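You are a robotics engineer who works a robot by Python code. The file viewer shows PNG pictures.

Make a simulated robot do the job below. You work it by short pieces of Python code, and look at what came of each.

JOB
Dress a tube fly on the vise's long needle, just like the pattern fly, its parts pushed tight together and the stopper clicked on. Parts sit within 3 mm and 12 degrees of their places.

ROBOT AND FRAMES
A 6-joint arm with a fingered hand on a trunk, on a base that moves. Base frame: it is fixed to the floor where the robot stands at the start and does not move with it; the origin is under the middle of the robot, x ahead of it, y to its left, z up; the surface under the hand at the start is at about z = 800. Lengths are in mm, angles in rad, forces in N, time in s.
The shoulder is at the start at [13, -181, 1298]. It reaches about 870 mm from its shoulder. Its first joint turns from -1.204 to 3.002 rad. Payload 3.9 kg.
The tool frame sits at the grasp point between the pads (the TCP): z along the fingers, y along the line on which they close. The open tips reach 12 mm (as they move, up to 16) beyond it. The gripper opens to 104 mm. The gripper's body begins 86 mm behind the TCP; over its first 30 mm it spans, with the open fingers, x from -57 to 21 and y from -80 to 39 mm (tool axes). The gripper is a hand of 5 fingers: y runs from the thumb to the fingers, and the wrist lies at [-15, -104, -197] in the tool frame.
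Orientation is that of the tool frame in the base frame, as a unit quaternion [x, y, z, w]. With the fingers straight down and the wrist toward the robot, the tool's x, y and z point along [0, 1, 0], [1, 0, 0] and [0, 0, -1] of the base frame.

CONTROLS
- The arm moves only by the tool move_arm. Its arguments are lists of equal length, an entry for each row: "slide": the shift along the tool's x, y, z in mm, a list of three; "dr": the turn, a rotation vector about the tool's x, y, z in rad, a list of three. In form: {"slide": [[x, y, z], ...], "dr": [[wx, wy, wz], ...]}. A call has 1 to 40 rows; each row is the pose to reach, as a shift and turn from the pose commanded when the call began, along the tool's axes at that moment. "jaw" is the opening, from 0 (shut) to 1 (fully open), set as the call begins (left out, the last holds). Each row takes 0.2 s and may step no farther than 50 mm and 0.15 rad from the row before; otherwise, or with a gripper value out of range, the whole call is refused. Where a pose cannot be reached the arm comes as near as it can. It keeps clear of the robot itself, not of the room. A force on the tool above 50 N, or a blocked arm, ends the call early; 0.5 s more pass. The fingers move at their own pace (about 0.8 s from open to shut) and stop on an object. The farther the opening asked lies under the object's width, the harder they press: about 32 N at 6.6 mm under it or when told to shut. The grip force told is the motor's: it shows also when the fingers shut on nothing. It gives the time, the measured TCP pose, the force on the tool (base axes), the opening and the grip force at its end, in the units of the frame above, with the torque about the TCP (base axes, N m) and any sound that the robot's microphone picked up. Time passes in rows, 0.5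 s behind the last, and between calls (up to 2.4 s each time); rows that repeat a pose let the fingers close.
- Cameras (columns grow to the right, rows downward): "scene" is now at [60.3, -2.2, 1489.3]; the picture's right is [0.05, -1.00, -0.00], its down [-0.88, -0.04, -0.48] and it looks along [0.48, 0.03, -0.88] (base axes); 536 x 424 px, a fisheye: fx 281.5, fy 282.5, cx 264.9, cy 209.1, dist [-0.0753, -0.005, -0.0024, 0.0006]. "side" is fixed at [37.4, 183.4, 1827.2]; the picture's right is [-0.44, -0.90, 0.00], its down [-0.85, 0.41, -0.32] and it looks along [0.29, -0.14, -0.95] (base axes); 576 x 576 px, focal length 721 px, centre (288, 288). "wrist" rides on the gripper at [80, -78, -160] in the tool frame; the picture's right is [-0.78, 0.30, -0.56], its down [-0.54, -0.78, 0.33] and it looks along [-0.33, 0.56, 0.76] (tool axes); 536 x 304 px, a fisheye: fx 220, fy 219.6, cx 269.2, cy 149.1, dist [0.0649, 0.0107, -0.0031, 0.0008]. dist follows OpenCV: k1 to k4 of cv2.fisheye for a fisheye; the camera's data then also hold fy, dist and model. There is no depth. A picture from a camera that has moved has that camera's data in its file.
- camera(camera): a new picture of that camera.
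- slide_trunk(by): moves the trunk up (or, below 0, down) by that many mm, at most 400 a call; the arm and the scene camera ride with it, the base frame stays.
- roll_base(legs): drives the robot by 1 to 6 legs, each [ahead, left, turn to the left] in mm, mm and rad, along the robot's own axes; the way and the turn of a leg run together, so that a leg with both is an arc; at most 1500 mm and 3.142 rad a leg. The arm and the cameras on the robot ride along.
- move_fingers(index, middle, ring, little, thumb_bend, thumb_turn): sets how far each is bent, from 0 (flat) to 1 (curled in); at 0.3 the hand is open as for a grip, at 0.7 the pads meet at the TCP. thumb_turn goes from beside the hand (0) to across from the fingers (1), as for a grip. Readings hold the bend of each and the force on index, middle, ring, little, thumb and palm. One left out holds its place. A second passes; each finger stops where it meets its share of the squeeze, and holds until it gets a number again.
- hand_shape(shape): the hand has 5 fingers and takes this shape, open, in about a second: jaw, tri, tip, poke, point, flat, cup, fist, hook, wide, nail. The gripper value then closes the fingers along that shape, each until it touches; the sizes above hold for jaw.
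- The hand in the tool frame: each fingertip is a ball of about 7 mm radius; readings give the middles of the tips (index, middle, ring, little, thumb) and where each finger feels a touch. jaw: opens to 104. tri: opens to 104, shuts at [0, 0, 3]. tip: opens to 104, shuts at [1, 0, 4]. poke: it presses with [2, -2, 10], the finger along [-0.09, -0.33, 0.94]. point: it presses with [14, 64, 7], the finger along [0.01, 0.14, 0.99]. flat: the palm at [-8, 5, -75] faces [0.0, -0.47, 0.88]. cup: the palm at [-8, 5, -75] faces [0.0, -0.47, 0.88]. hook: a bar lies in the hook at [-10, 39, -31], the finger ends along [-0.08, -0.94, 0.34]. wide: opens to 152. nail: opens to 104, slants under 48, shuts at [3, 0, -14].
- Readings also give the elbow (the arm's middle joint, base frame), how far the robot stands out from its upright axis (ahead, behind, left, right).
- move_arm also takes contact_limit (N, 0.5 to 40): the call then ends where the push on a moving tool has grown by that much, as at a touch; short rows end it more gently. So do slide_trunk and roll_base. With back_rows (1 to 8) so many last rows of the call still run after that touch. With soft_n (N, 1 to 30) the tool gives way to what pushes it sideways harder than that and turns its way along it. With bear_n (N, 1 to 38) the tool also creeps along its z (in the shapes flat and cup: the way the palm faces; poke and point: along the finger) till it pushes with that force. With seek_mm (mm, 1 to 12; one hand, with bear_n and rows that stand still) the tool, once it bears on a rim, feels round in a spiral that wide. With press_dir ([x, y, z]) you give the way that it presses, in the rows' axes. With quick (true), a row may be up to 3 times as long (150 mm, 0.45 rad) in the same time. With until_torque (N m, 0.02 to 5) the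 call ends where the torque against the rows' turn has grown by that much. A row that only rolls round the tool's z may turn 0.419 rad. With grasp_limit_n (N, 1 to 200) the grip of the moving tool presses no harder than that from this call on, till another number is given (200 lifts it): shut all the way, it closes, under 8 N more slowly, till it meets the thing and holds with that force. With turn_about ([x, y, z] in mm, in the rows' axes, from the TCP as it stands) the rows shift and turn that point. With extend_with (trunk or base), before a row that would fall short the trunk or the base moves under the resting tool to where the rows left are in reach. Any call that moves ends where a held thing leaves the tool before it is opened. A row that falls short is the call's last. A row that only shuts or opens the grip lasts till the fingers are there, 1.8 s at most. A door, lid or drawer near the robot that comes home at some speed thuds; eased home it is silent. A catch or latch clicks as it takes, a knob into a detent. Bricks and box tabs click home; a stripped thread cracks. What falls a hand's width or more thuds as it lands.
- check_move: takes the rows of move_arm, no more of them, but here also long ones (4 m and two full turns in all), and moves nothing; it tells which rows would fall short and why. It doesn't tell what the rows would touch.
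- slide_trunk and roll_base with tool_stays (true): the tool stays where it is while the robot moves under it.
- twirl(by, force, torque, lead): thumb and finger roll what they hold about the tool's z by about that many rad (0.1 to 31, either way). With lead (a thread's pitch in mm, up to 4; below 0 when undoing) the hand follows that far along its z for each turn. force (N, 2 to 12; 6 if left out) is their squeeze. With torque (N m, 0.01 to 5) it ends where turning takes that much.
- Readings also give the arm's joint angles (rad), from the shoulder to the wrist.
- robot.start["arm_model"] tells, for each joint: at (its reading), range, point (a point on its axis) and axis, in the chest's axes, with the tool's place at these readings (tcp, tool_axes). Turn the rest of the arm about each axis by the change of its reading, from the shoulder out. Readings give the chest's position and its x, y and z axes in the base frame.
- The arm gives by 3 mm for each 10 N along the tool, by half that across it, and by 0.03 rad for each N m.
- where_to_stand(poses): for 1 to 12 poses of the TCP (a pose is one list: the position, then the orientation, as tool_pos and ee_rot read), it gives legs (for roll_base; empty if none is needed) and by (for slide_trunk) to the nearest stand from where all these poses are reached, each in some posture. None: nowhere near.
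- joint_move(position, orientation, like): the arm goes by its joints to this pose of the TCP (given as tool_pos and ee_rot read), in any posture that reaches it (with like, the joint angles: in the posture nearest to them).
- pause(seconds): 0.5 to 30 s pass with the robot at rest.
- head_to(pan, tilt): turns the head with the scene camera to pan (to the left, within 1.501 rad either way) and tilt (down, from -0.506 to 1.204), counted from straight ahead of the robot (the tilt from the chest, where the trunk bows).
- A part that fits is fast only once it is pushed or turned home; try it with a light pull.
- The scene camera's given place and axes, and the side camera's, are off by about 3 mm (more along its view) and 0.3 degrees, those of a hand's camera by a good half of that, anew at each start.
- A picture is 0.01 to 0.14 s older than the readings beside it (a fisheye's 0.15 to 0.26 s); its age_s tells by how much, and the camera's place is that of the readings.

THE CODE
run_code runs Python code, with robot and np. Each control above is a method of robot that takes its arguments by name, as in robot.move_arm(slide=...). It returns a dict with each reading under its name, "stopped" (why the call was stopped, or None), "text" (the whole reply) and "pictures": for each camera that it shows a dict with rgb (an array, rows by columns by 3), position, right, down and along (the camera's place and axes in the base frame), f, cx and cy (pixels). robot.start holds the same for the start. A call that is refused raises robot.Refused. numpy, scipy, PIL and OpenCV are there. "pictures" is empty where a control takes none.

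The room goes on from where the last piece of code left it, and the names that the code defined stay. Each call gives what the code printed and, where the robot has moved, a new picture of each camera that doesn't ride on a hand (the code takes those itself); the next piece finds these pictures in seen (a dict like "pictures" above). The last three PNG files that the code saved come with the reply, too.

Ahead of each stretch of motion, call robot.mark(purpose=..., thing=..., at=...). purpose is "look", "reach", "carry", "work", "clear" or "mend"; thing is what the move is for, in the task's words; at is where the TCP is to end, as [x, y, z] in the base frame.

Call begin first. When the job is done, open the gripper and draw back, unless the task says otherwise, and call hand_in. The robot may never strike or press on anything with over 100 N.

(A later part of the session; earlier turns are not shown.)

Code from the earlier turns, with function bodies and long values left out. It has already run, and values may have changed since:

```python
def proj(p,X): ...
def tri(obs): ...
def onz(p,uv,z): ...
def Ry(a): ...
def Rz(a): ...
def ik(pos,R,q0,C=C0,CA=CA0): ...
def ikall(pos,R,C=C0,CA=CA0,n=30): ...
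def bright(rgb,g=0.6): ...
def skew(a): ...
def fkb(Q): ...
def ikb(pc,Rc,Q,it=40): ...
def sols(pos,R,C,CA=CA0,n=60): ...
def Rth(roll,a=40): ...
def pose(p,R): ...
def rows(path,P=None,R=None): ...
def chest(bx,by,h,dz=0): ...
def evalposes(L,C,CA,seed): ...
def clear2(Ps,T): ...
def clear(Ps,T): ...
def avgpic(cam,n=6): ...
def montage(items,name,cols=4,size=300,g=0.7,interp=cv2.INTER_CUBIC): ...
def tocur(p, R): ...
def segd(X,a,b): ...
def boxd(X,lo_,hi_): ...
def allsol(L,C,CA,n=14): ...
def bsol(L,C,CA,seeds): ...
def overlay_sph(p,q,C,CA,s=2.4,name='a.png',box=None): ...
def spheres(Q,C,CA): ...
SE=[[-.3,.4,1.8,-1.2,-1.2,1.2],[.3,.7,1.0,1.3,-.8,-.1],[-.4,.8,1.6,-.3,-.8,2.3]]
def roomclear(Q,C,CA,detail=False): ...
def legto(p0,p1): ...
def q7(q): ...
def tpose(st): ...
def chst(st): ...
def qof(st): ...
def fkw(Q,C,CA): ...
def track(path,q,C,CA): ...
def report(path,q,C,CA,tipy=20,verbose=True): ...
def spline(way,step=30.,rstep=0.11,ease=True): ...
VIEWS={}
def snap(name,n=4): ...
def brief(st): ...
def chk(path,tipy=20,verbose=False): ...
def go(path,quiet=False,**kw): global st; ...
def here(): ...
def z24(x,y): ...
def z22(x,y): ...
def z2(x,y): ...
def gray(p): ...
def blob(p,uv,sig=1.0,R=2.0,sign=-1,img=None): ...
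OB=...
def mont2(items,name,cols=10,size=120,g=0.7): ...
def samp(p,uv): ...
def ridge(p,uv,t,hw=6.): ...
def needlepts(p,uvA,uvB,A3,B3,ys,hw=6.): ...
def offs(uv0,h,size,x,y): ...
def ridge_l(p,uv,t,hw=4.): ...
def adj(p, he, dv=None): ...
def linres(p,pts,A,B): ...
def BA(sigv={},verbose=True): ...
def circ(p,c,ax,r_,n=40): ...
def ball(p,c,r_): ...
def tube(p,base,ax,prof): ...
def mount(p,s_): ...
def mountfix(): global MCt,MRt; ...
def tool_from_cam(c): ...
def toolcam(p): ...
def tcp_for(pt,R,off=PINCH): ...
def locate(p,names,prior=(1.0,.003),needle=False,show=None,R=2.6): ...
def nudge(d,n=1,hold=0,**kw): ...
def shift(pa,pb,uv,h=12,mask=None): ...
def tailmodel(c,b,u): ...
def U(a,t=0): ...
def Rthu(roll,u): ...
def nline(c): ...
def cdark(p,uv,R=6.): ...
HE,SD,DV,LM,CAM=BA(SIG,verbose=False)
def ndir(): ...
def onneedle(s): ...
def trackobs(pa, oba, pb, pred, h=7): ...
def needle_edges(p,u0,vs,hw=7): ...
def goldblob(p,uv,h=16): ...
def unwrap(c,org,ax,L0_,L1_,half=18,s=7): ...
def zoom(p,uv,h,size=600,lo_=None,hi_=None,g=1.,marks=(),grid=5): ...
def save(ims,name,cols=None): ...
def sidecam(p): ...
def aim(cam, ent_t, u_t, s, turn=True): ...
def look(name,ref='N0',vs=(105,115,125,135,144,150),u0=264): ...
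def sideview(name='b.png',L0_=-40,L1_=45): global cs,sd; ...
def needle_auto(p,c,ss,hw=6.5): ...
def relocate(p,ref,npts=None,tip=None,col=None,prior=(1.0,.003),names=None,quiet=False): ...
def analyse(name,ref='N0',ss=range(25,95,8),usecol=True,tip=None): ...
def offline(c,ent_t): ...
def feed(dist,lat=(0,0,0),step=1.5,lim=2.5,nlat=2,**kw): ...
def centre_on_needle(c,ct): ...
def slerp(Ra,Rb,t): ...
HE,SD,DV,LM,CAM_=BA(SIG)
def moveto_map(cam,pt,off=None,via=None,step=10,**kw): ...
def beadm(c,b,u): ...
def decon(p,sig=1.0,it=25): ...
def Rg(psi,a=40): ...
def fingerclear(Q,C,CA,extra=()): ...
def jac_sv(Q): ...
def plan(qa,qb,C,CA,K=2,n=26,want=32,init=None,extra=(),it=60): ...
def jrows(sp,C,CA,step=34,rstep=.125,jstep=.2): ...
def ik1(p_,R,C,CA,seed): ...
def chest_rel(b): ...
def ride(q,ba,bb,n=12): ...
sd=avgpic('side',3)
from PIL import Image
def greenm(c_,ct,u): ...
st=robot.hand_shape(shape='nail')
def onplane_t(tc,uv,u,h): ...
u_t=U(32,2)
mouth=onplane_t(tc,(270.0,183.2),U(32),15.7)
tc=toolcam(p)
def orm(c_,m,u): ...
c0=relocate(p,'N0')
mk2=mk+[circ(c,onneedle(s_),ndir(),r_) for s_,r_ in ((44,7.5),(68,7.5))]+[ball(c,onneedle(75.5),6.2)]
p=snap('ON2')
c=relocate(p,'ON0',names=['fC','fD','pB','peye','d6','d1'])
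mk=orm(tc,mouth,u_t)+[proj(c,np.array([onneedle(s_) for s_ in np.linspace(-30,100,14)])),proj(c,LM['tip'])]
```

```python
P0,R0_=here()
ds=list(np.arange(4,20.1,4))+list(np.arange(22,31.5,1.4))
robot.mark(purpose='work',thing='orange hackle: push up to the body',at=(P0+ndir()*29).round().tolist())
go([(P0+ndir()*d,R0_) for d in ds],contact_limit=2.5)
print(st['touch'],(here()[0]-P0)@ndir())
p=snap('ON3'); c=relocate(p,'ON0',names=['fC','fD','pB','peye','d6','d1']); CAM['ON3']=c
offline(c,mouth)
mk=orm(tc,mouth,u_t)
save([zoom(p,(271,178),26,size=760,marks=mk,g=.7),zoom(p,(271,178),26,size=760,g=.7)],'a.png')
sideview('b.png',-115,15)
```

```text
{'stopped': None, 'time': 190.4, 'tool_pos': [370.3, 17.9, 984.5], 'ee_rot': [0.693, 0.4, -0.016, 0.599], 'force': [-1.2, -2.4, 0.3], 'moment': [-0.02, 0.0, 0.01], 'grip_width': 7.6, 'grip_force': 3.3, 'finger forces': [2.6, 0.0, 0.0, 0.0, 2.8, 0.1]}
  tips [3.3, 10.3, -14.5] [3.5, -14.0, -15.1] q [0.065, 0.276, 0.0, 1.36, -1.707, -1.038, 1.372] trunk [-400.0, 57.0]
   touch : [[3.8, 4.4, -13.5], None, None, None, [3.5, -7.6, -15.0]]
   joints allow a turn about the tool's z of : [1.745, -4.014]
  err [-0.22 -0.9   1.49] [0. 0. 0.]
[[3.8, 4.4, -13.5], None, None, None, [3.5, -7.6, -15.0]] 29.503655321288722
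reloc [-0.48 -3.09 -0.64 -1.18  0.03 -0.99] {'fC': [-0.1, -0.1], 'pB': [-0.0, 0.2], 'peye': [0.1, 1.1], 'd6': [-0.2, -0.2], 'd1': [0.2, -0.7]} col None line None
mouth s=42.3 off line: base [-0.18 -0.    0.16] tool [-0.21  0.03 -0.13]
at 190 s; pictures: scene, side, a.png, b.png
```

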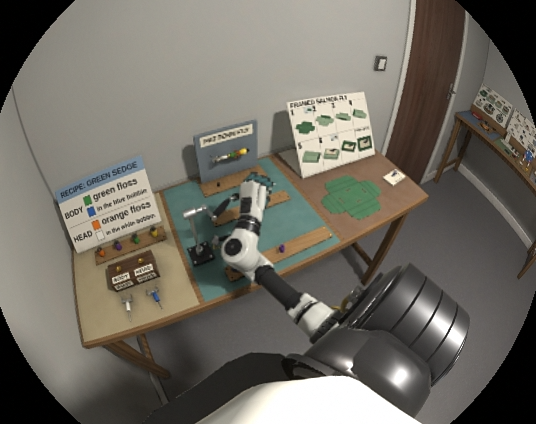

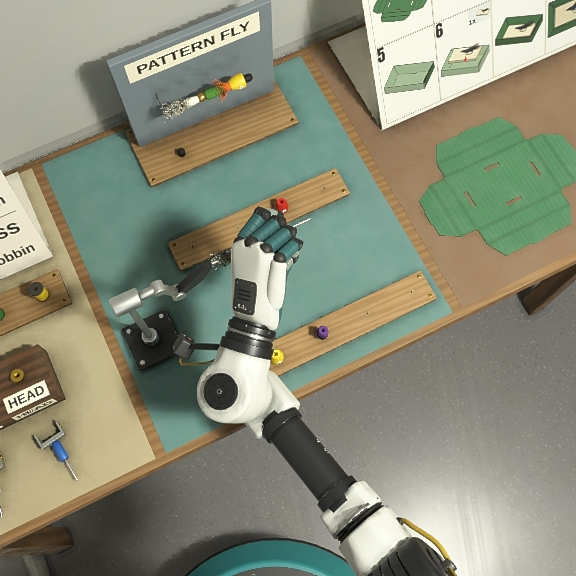

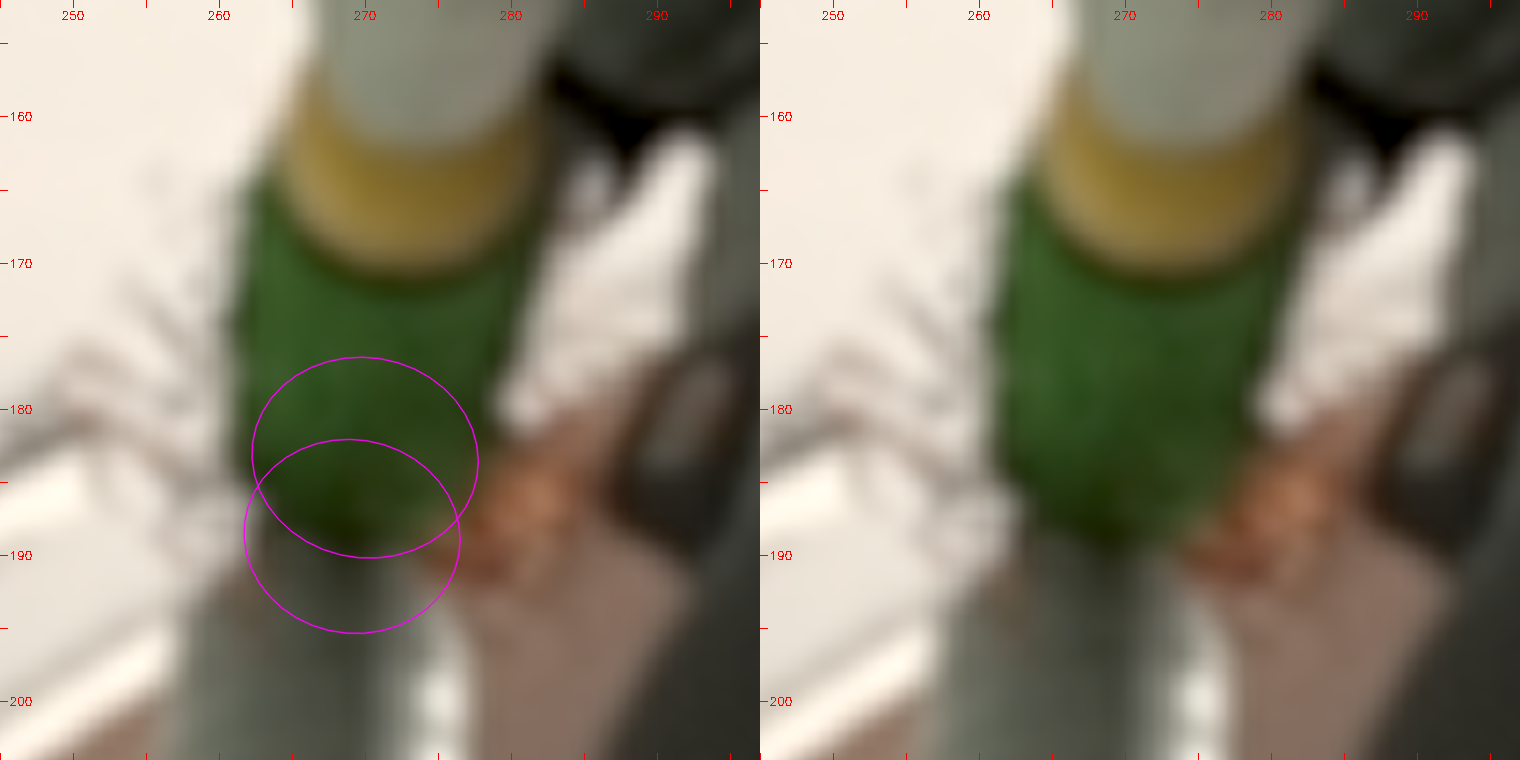

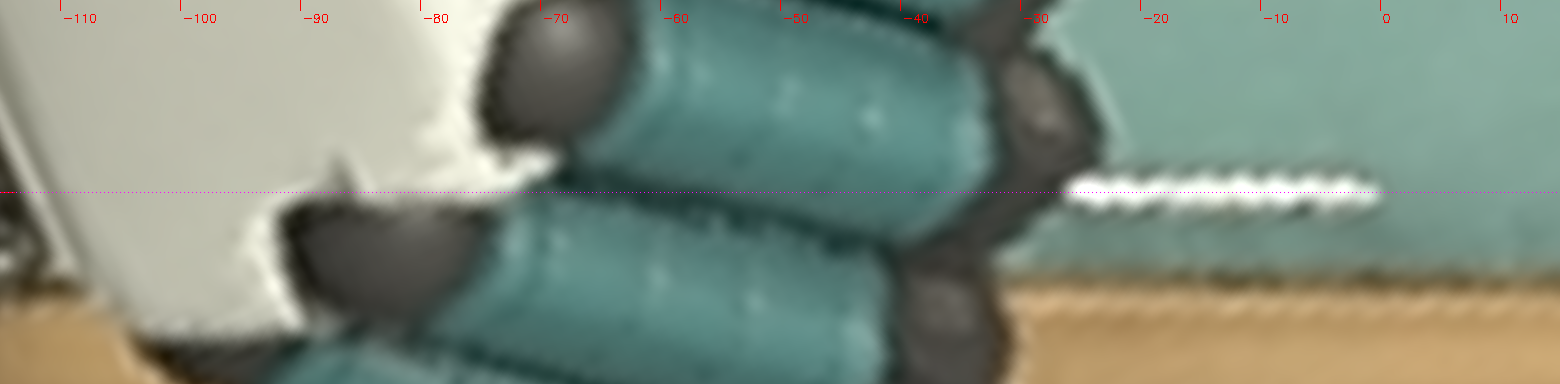

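```python
cs=sidecam(sd)
ye=np.array([260,95.5,820.])
ims=[zoom(cs,proj(cs,ye),14,size=380,grid=0)]
for k,v in VIEWS.items():
    if k in CAM:
        cc=CAM[k]; uv=proj(cc,ye); d=ye-cc['position']
        if 15<uv[0]<520 and 10<uv[1]<294 and d@cc['along']>0.3*np.linalg.norm(d): print('yellow in',k,uv.round(),np.linalg.norm(d).round())
for k,v in VIEWS.items():
    if k in CAM:
        cc=CAM[k]; uv=proj(cc,LM['peye']); d=LM['peye']-cc['position']
        if 15<uv[0]<520 and 10<uv[1]<294 and d@cc['along']>0.3*np.linalg.norm(d): print('peye in',k,uv.round(),np.linalg.norm(d).round(),(d/np.linalg.norm(d)).round(2))
ims.append(zoom(cs,proj(cs,LM['peye']),14,size=380,grid=0))
p4=VIEWS['GR4']; c4=adj(p4,HE); print(proj(c4,ye))
ims.append(zoom(p4,proj(c4,ye),20,size=380,grid=0))
ims.append(zoom(VIEWS['ON3'],proj(CAM['ON3'],LM['peye']),20,size=380,grid=0))
save(ims,'a.png')
Image.fromarray(bright(p4['rgb'],.8)).resize((1608,912),Image.BICUBIC).save('c.png')
```

```text
peye in T0 [88. 94.] 444.0 [ 0.92 -0.1  -0.37]
peye in T1 [119.  87.] 365.0 [ 0.9   0.1  -0.41]
peye in T2 [128.  71.] 281.0 [ 0.9   0.21 -0.37]
peye in S0 [159.  19.] 477.0 [ 0.68  0.38 -0.63]
peye in side [241.  87.] 1093.0 [ 0.53 -0.19 -0.83]
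peye in T3 [125.  44.] 251.0 [ 0.94  0.17 -0.28]
peye in T4b [126.  45.] 250.0 [ 0.94  0.17 -0.28]
peye in N0 [122.  63.] 353.0 [ 0.92 -0.4  -0.02]
peye in N1 [131.  82.] 364.0 [ 0.88 -0.47 -0.02]
peye in N1b [131.  82.] 364.0 [ 0.88 -0.48 -0.02]
peye in N2 [130.  84.] 364.0 [ 0.86 -0.5  -0.06]
peye in N3 [134.  89.] 370.0 [ 0.85 -0.52 -0.06]
peye in N4 [139.  93.] 374.0 [ 0.84 -0.55 -0.05]
peye in N5 [139.  95.] 376.0 [ 0.83 -0.55 -0.05]
peye in N6 [139.  94.] 377.0 [ 0.83 -0.55 -0.05]
peye in N7 [137.  94.] 381.0 [ 0.83 -0.55 -0.06]
peye in N8 [137.  95.] 380.0 [ 0.83 -0.55 -0.06]
peye in G0 [30. 96.] 432.0 [ 0.97 -0.1  -0.21]
peye in G1 [22. 87.] 422.0 [ 0.98 -0.1  -0.16]
peye in G2 [21. 86.] 422.0 [ 0.98 -0.1  -0.16]
peye in G3 [19. 92.] 419.0 [ 0.98 -0.07 -0.18]
peye in G4 [21. 87.] 421.0 [ 0.98 -0.09 -0.16]
peye in G5 [23. 89.] 421.0 [ 0.98 -0.09 -0.17]
peye in B0 [142.  57.] 348.0 [ 0.87 -0.48 -0.13]
peye in B1 [145.  62.] 355.0 [ 0.85 -0.51 -0.13]
peye in B2 [149.  68.] 361.0 [ 0.84 -0.53 -0.12]
peye in GN0 [131.  87.] 371.0 [ 0.9  -0.44 -0.06]
peye in GN1 [135.  92.] 377.0 [ 0.88 -0.46 -0.06]
peye in GN2 [141. 102.] 387.0 [ 0.86 -0.51 -0.06]
peye in GN3 [155. 124.] 418.0 [ 0.8  -0.6  -0.05]
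peye in ON0 [126.  69.] 350.0 [ 0.89 -0.45  0.  ]
peye in ON1 [129.  76.] 355.0 [ 0.88 -0.48 -0.  ]
peye in ON2 [133.  86.] 364.0 [ 0.86 -0.51  0.  ]
peye in ON3 [139. 100.] 380.0 [ 0.82 -0.57  0.  ]
[221.85 125.03]
at 190 s; pictures: a.png, c.png
```

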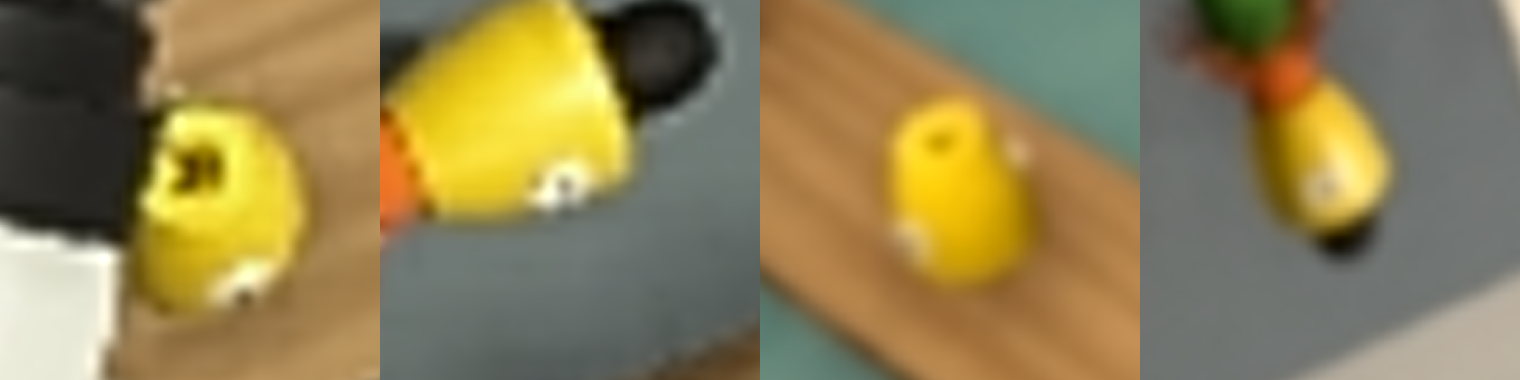

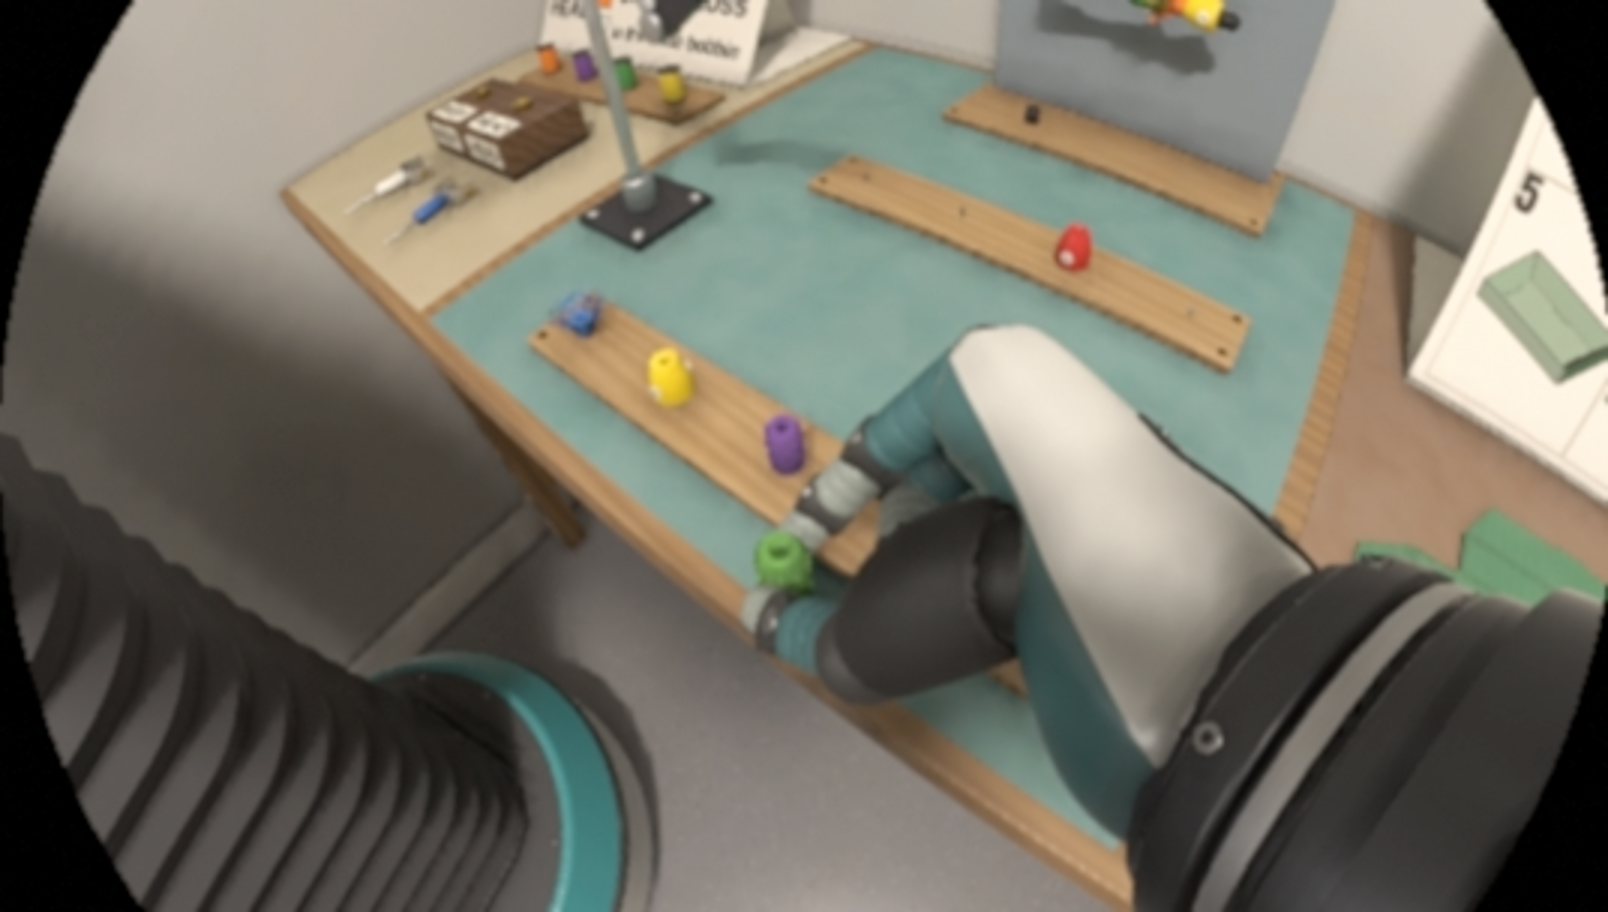

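```python
HP=[(0,5.8),(4,7.6),(8,9.0),(12,10.1),(16,10.8),(20,10.8),(24,9.6)]  # from the narrow end
def headm(c_,top,u): return [circ(c_,np.array(top)-np.array(u)*h,u,r_) for h,r_ in HP[::2]]
ims=[]
ptop=np.array([629,-7.0,924.4])
for k in ['T2','T3','T1','N0','ON0','ON3','GN1','side']:
    cc=CAM[k]; pp=VIEWS[k]; 
    if 'f32' not in pp: pp['f32']=pp['rgb'].astype(np.float32)
    uv=proj(cc,ptop+[0,-14,0]); h=26*cc['f']/np.linalg.norm(ptop-cc['position'])
    ims.append(zoom(pp,uv,h,size=380,grid=0,marks=headm(cc,ptop,[0,1,0])+[proj(cc,LM['peye']),ball(cc,ptop+[0,-31.5,0],5.5)]))
save(ims,'a.png',4)
```

```text
at 190 s; pictures: a.png
```

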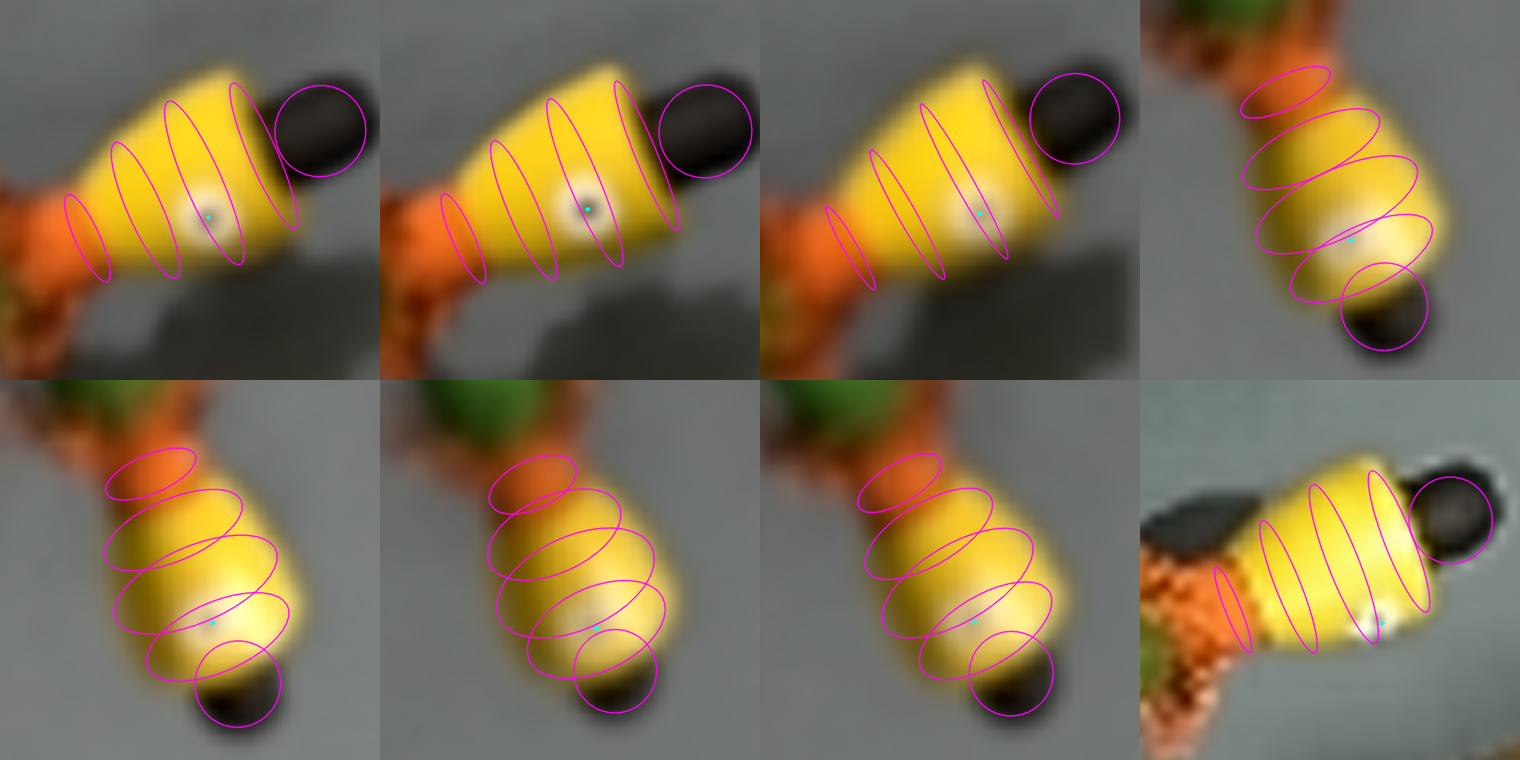

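```python
HP=[(0,6.0),(4,7.7),(8,9.1),(12,10.1),(16,10.8),(20,11.2),(24,10.4)]
c4,ob4=locate(p4,['fA','fB','fC','fD','pA','pB','purph','redh'],R=3)
yh4=blob(p4,(221.0,119.6),sig=1.0,R=2); 
cs0=CAM['side']; ps0=VIEWS['side']
yhs=blob(ps0,proj(cs0,[260,95.5,831.6]),sig=1.2,R=3)
yh=tri([(c4,yh4),(cs0,yhs)]); print(yh,onz(c4,yh4,831.6),onz(cs0,yhs,831.6))
yh=yh[0] if isinstance(yh,tuple) else yh
def eyes(top,phi,r_=10.9,h=16.5): d=Rz(phi)@[-1,0,0]; return [np.array(top)-[0,0,h]+d*r_,np.array(top)-[0,0,h]-d*r_]
top=(onz(c4,yh4,831.6)+onz(cs0,yhs,831.6))/2
ims=[]
for pp,cc in ((p4,c4),(ps0,cs0)):
    uv=proj(cc,top-[0,0,12]); h=22*cc['f']/np.linalg.norm(top-cc['position'])
    ims.append(zoom(pp,uv,h,size=700,grid=5,marks=headm(cc,top,[0,0,1])+[proj(cc,e) for e in eyes(top,0)]+[proj(cc,top)]))
save(ims,'a.png')
C,CA=chst(st)
for psi in (-75,-65,-55,-45):
    R=Rg(psi,40); L=[(tcp_for([260,95.5,819],R),R),(tcp_for([260,95.5,860],R),R)]
    s_,Q_,D=bsol(L,C,CA,SE); print(psi,s_.round(2),Q_[0],D[0],D[1])
```

```text
locate [-2.96 -0.44 -0.4  -3.55 -6.1  -0.2 ] {'fA': [-0.2, 0.4], 'fB': [-0.1, 0.5], 'fC': [-0.2, 0.4], 'fD': [-0.0, 0.3], 'pA': [1.4, -2.5], 'pB': [1.9, -1.9], 'purph': [0.1, 0.2], 'redh': [-1.2, -1.2]}
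(array([260.41,  95.4 , 827.46]), array([ 0.16, -0.12,  0.03,  0.2 ])) [257.97  91.47 831.6 ] [259.77  95.69 831.6 ]
-75 [0.95 1.04] [-0.28  0.12  1.77 -0.72 -1.    2.15] [2.08 0.95 2.52 2.06] [2.12 1.04 2.73 3.92]
-65 [1.72 1.95] [-0.34  0.21  1.81 -0.59 -0.87  2.04] [2.43 1.72 2.33 2.06] [2.24 1.95 2.62 3.92]
-55 [2.06 2.15] [-0.38  0.31  1.83 -0.44 -0.75  1.93] [2.74 2.57 2.17 2.06] [2.15 3.   2.5  3.92]
-45 [2.06 2.14] [-0.42  0.41  1.83 -0.26 -0.63  1.79] [2.71 3.44 2.06 2.06] [2.14 4.09 2.34 3.92]
at 190 s; pictures: a.png
```

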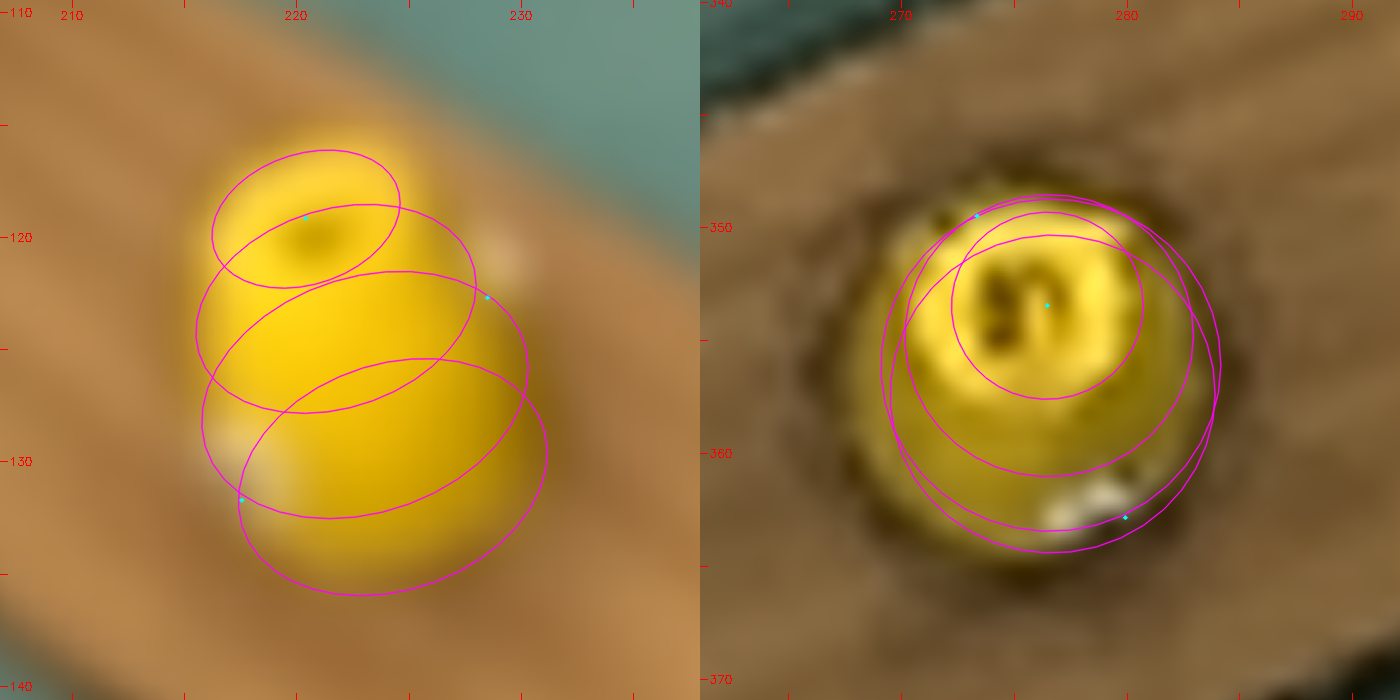

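```python
P0,R0_=here(); n_=ndir(); wb=R0_[:,2]-n_*(R0_[:,2]@n_); wb/=np.linalg.norm(wb); print(wb)
Ry_=Rg(-55,40); yel=np.array([260,95.5,818.6]); preY=tcp_for(yel+[0,0,42],Ry_)
b1=P0-wb*20+[0,-2,0]; b2=P0-wb*52+[-4,0,-16]
way=[(P0,R0_),(b1,R0_),(b2,slerp(R0_,Ry_,.10)),((b2+preY)/2+[-18,0,0],slerp(R0_,Ry_,.56)),(preY,Ry_)]
path=[(P0,R0_)]*2+spline(way[:2],step=8,ease=False)[:-1]+spline(way[1:],step=24)
EXTRA=[(onneedle(32),onneedle(102),8)]
Q=chk(path,verbose=True); print(fingerclear(Q,C,CA).round())
```

```text
[ 0.85  0.01 -0.53]
0 [370.  18. 984.] [ 0.07  0.29  1.35 -1.7  -1.04  1.39] e0.0 m0.69 sv79 body72 room15 tips-3 dq0.01
1 [370.  18. 984.] [ 0.07  0.29  1.35 -1.7  -1.04  1.39] e0.0 m0.69 sv79 body72 room15 tips-3 dq0.00
2 [365.  17. 988.] [ 0.05  0.29  1.38 -1.69 -1.04  1.37] e0.0 m0.69 sv79 body72 room22 tips-6 dq0.03
3 [359.  16. 992.] [ 0.03  0.29  1.41 -1.68 -1.04  1.35] e0.0 m0.69 sv80 body73 room28 tips-1 dq0.03
4 [343.  16. 996.] [-0.02  0.29  1.5  -1.61 -1.05  1.32] e0.0 m0.69 sv81 body73 room42 tips13 dq0.09
5 [330.  17. 996.] [-0.06  0.28  1.58 -1.55 -1.06  1.3 ] e0.0 m0.69 sv82 body71 room51 tips25 dq0.07
6 [320.  18. 996.] [-0.09  0.28  1.64 -1.48 -1.07  1.28] e0.0 m0.68 sv82 body70 room59 tips32 dq0.07
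7 [312.  20. 994.] [-0.11  0.27  1.7  -1.41 -1.08  1.28] e0.0 m0.67 sv82 body67 room66 tips37 dq0.07
8 [304.  23. 989.] [-0.13  0.25  1.76 -1.33 -1.09  1.28] e0.0 m0.65 sv81 body63 room70 tips42 dq0.07
9 [296.  28. 981.] [-0.15  0.24  1.8  -1.26 -1.1   1.29] e0.0 m0.64 sv81 body59 room73 tips47 dq0.07
10 [289.  34. 970.] [-0.17  0.22  1.84 -1.19 -1.11  1.32] e0.0 m0.62 sv81 body55 room75 tips53 dq0.07
11 [283.  40. 958.] [-0.19  0.2   1.87 -1.12 -1.11  1.35] e0.0 m0.61 sv80 body51 room76 tips61 dq0.07
12 [278.  47. 945.] [-0.21  0.2   1.9  -1.05 -1.11  1.39] e0.0 m0.60 sv80 body49 room77 tips70 dq0.07
13 [274.  53. 934.] [-0.24  0.2   1.92 -0.97 -1.1   1.43] e0.0 m0.59 sv79 body49 room79 tips79 dq0.08
14 [270.  59. 924.] [-0.26  0.21  1.95 -0.89 -1.09  1.48] e0.0 m0.57 sv78 body51 room81 tips87 dq0.08
15 [267.  65. 915.] [-0.28  0.22  1.97 -0.8  -1.07  1.53] e0.0 m0.55 sv78 body56 room85 tips95 dq0.08
16 [265.  70. 905.] [-0.31  0.24  1.98 -0.72 -1.05  1.58] e0.0 m0.53 sv77 body61 room89 tips104 dq0.08
17 [262.  75. 896.] [-0.33  0.26  1.99 -0.64 -1.03  1.64] e0.0 m0.52 sv77 body66 room93 tips113 dq0.08
18 [261.  80. 888.] [-0.35  0.29  2.   -0.57 -1.    1.7 ] e0.0 m0.52 sv77 body72 room98 tips121 dq0.07
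19 [259.  84. 881.] [-0.37  0.31  2.   -0.51 -0.97  1.76] e0.0 m0.52 sv76 body78 room103 tips128 dq0.07
20 [259.  88. 874.] [-0.38  0.33  1.99 -0.45 -0.94  1.81] e0.0 m0.52 sv76 body83 room103 tips133 dq0.06
21 [258.  91. 868.] [-0.39  0.35  1.98 -0.4  -0.91  1.85] e0.0 m0.53 sv75 body87 room94 tips135 dq0.05
22 [258.  94. 863.] [-0.4   0.36  1.98 -0.36 -0.88  1.88] e0.0 m0.54 sv75 body90 room86 tips137 dq0.04
[ 6.  6.  6.  8. 16. 21. 27. 32. 36. 40. 45. 51. 55. 60. 65. 72. 74. 66. 60. 54. 51. 48. 44.]
at 190 s; pictures: none, as the robot has not moved
```

```python
robot.mark(purpose='clear',thing='orange hackle on the needle',at=b1.round().tolist())
go(path[:4],jaw=0.26,quiet=True,contact_limit=8); print(st['stopped'],st['grip_width'],st['force'])
assert st['stopped'] is None and st['grip_force']<1.5
robot.mark(purpose='reach',thing='yellow head',at=tcp_for(yel,Ry_).round().tolist())
go(path[4:])
st=robot.hand_shape(shape='tip'); brief(st)
sideview('b.png',-115,15)
p=snap('Y0')
Image.fromarray(bright(p['rgb'],.8)).resize((1608,912),Image.BICUBIC).save('c.png')
```

```text
None 27.9 [-0.2, 0.2, 0.8]
{'stopped': None, 'time': 197.8, 'tool_pos': [259.6, 95.6, 862.7], 'ee_rot': [0.897, 0.279, 0.327, -0.1], 'force': [-0.2, 0.3, -0.1], 'moment': [-0.01, 0.03, 0.01], 'grip_width': 27.9, 'grip_force': 0.0, 'finger forces': [0.1, 0.0, 0.0, 0.0, 0.0, 0.0]}
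  tips [1.4, 20.9, -14.0] [1.6, -21.9, -14.7] q [-0.386, 0.328, 0.0, 1.979, -0.382, -0.897, 1.868] trunk [-400.0, 57.0]
   joints allow a turn about the tool's z of : [1.571, -0.698]
  err [ 1.5   1.43 -0.66] [-0.14 -0.1  -0.51]
{'stopped': None, 'time': 198.9, 'tool_pos': [259.8, 95.4, 862.7], 'ee_rot': [0.897, 0.279, 0.327, -0.1], 'force': [0.5, 0.4, -0.2], 'moment': [0.0, -0.02, 0.02], 'grip_width': 94.1, 'grip_force': 0.1, 'finger forces': [0.1, 0.1, 0.0, 0.1, 0.0, 0.0]}
  tips [-0.4, 54.4, 4.2] [0.9, -56.6, 2.4] q [-0.386, 0.328, 0.0, 1.979, -0.382, -0.897, 1.868] trunk [-400.0, 57.0]
at 202 s; pictures: scene, side, b.png, c.png
```

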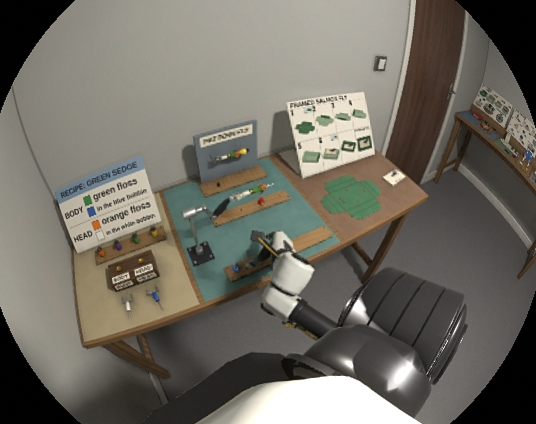

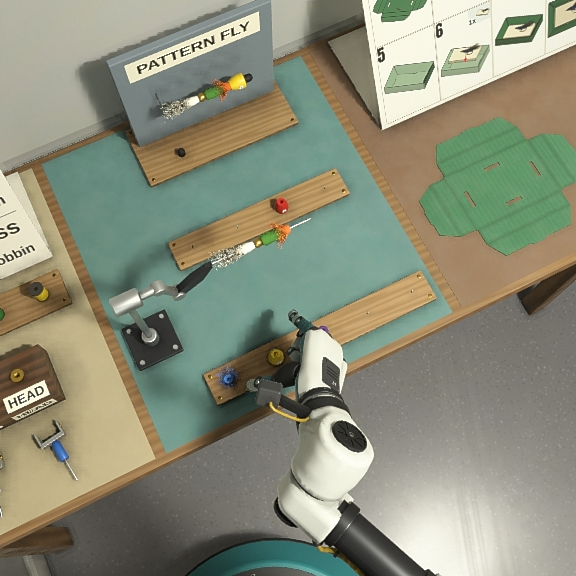

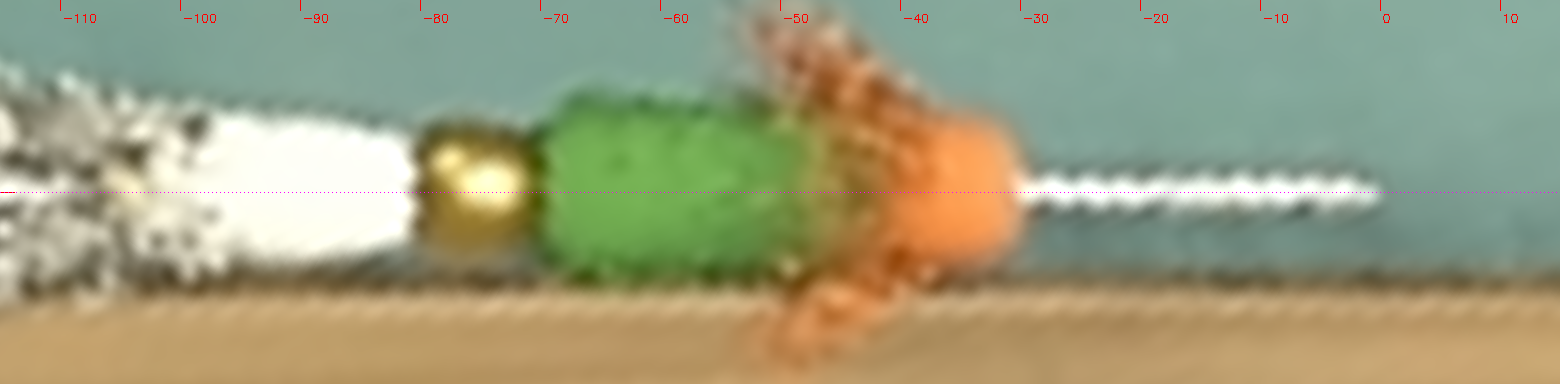

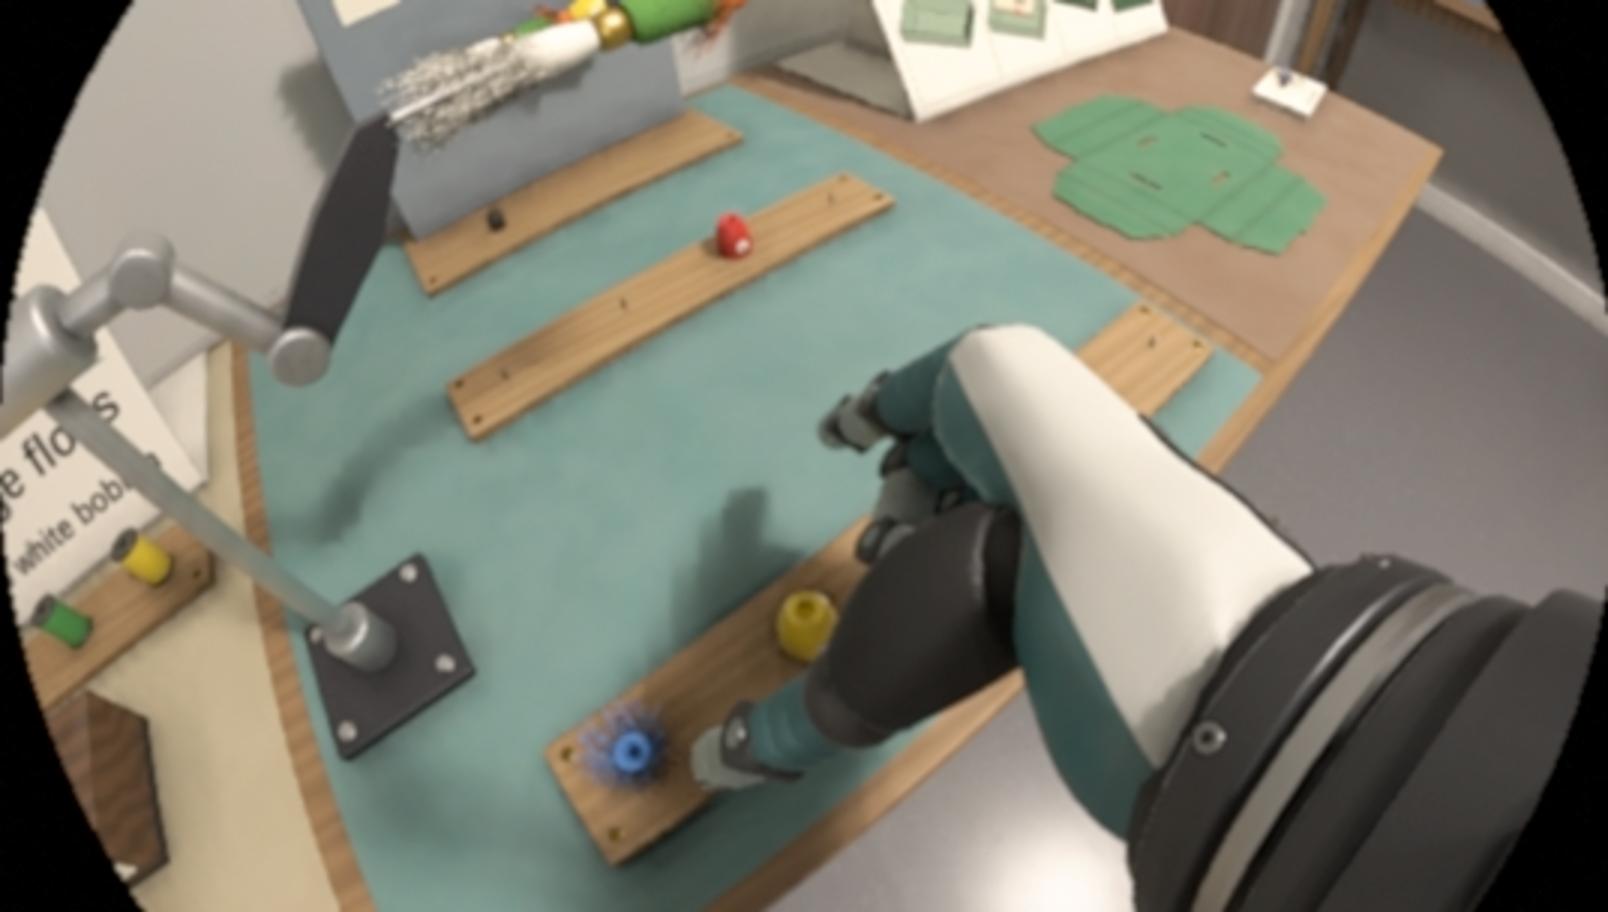

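```python
c,ob=locate(p,['fA','fB','fC','fD','pA','pB','nC'],R=3); CAM['Y0']=c; OB['Y0']=ob
P,R=tool_from_cam(c); print('TCP map',P,'reading',here()[0])
top=np.array([260,95.5,831.6])
mk=[proj(c,top)]+headm(c,top,[0,0,1])
save([zoom(p,(268,206),20,size=760,marks=mk),zoom(p,(268,206),20,size=760)],'a.png')
yb=blob(p,(268.5,202.7),sig=1.4,R=2); print(yb,onz(c,yb,831.0))
```

```text
locate [-3.72  0.28  0.15  0.66 -3.49  1.54] {'fA': [0.3, 0.3], 'fB': [0.2, 0.1], 'fC': [-0.0, 0.6], 'fD': [0.2, 0.2], 'pA': [-1.9, -1.9], 'pB': [-1.8, -2.2], 'nC': [0.2, 0.0]}
TCP map [258.04  95.61 863.73] reading [259.8  95.4 862.7]
(np.float64(268.0), np.float64(202.0)) [258.77  94.76 831.  ]
at 202 s; pictures: a.png
```

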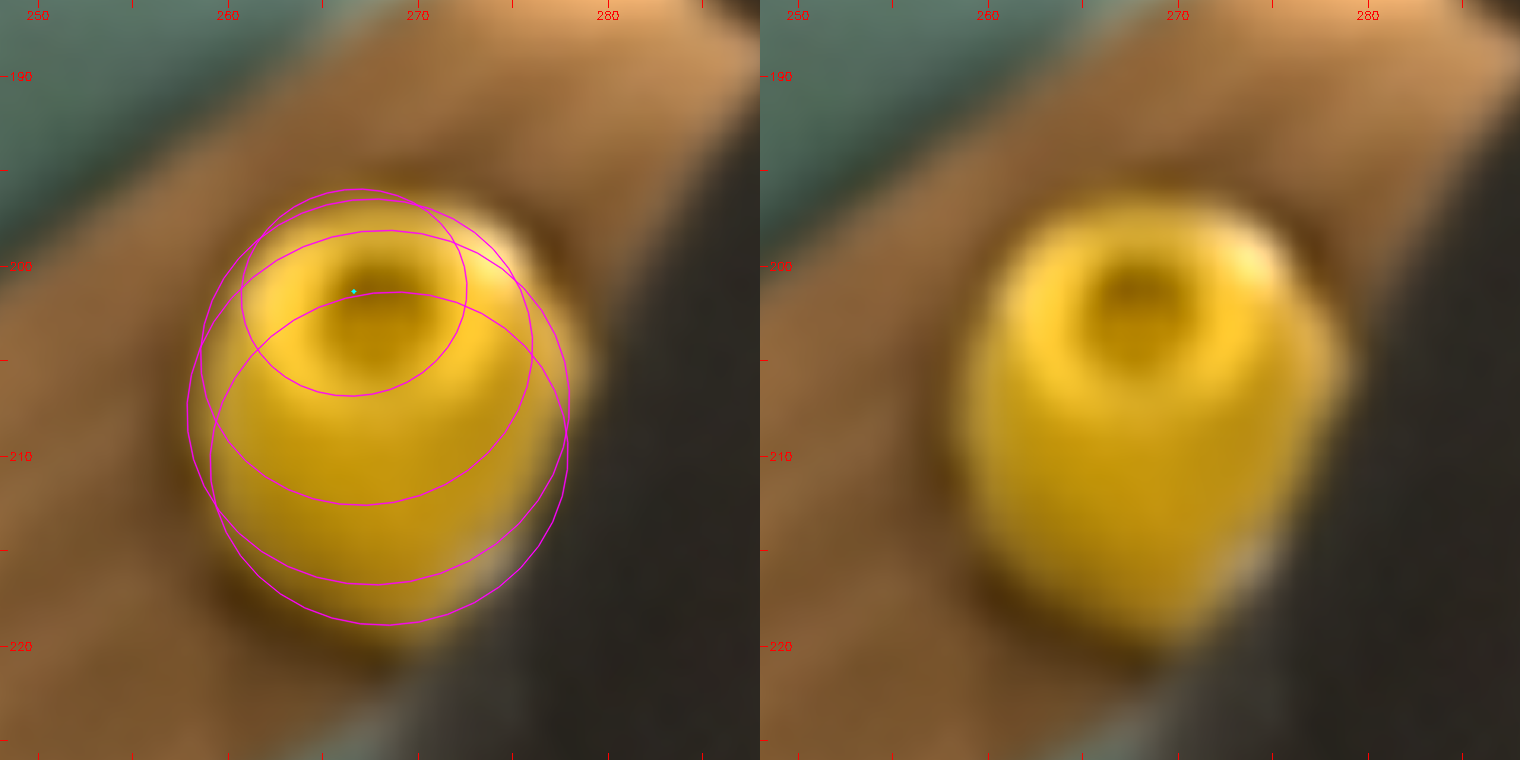

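```python
top=onz(c,(267.9,202.4),831.6); yel=np.r_[top[:2],819.2]; PY=np.array([0.2,-1.0,3.5])
P,R=tool_from_cam(c); d=yel+[0,0,1.0]-(P+R@PY); P0,R0_=here(); print(d)
path=[(P0+d*np.array([min(1,f*3),min(1,f*3),f]),R0_) for f in (.06,.2,.38,.58,.76,.9,.97,1,1)]
go(path,jaw=0.37)
print(st.get('touch'))
p=snap('Y1'); c=relocate(p,'Y0',names=['fA','fB','fC','fD','nC']); CAM['Y1']=c
P,R=tool_from_cam(c); print('TCP map',P,'yel in tool',R.T@(yel-P))
tips=np.array(st['fingertips'])
mk=[proj(c,top)]+headm(c,top,[0,0,1])+[ball(c,P+R@tips[0],7),ball(c,P+R@tips[4],7)]+[proj(c,e) for e in eyes(top,0)]
save([zoom(p,(263,188),30,size=760,marks=mk),zoom(p,(263,188),30,size=760)],'a.png')
```

```text
[ -1.22  -2.56 -40.98]
{'stopped': None, 'time': 206.7, 'tool_pos': [259.0, 93.6, 822.4], 'ee_rot': [0.897, 0.279, 0.327, -0.1], 'force': [-0.1, -0.6, -0.7], 'moment': [0.01, 0.0, 0.02], 'grip_width': 35.0, 'grip_force': 0.0, 'finger forces': [0.1, 0.0, 0.1, 0.0, 0.1, 0.0]}
  tips [1.9, 26.4, 4.1] [0.2, -26.8, 2.8] q [-0.375, 0.291, 0.0, 1.834, -0.456, -0.766, 1.923] trunk [-400.0, 57.0]
   joints allow a turn about the tool's z of : [1.571, -0.524]
  err [0.42 0.76 0.68] [0. 0. 0.]
None
reloc [-1.23  0.27  0.27  0.08  0.13 -1.25] {'fA': [-0.1, -0.1], 'fB': [0.0, 0.1], 'fC': [0.2, -0.1], 'fD': [-0.1, 0.0], 'nC': [0.0, 0.1]} col None line None
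TCP map [258.12  93.87 822.78] yel in tool [-1.63 -1.06  3.31]
at 207 s; pictures: scene, side, a.png
```

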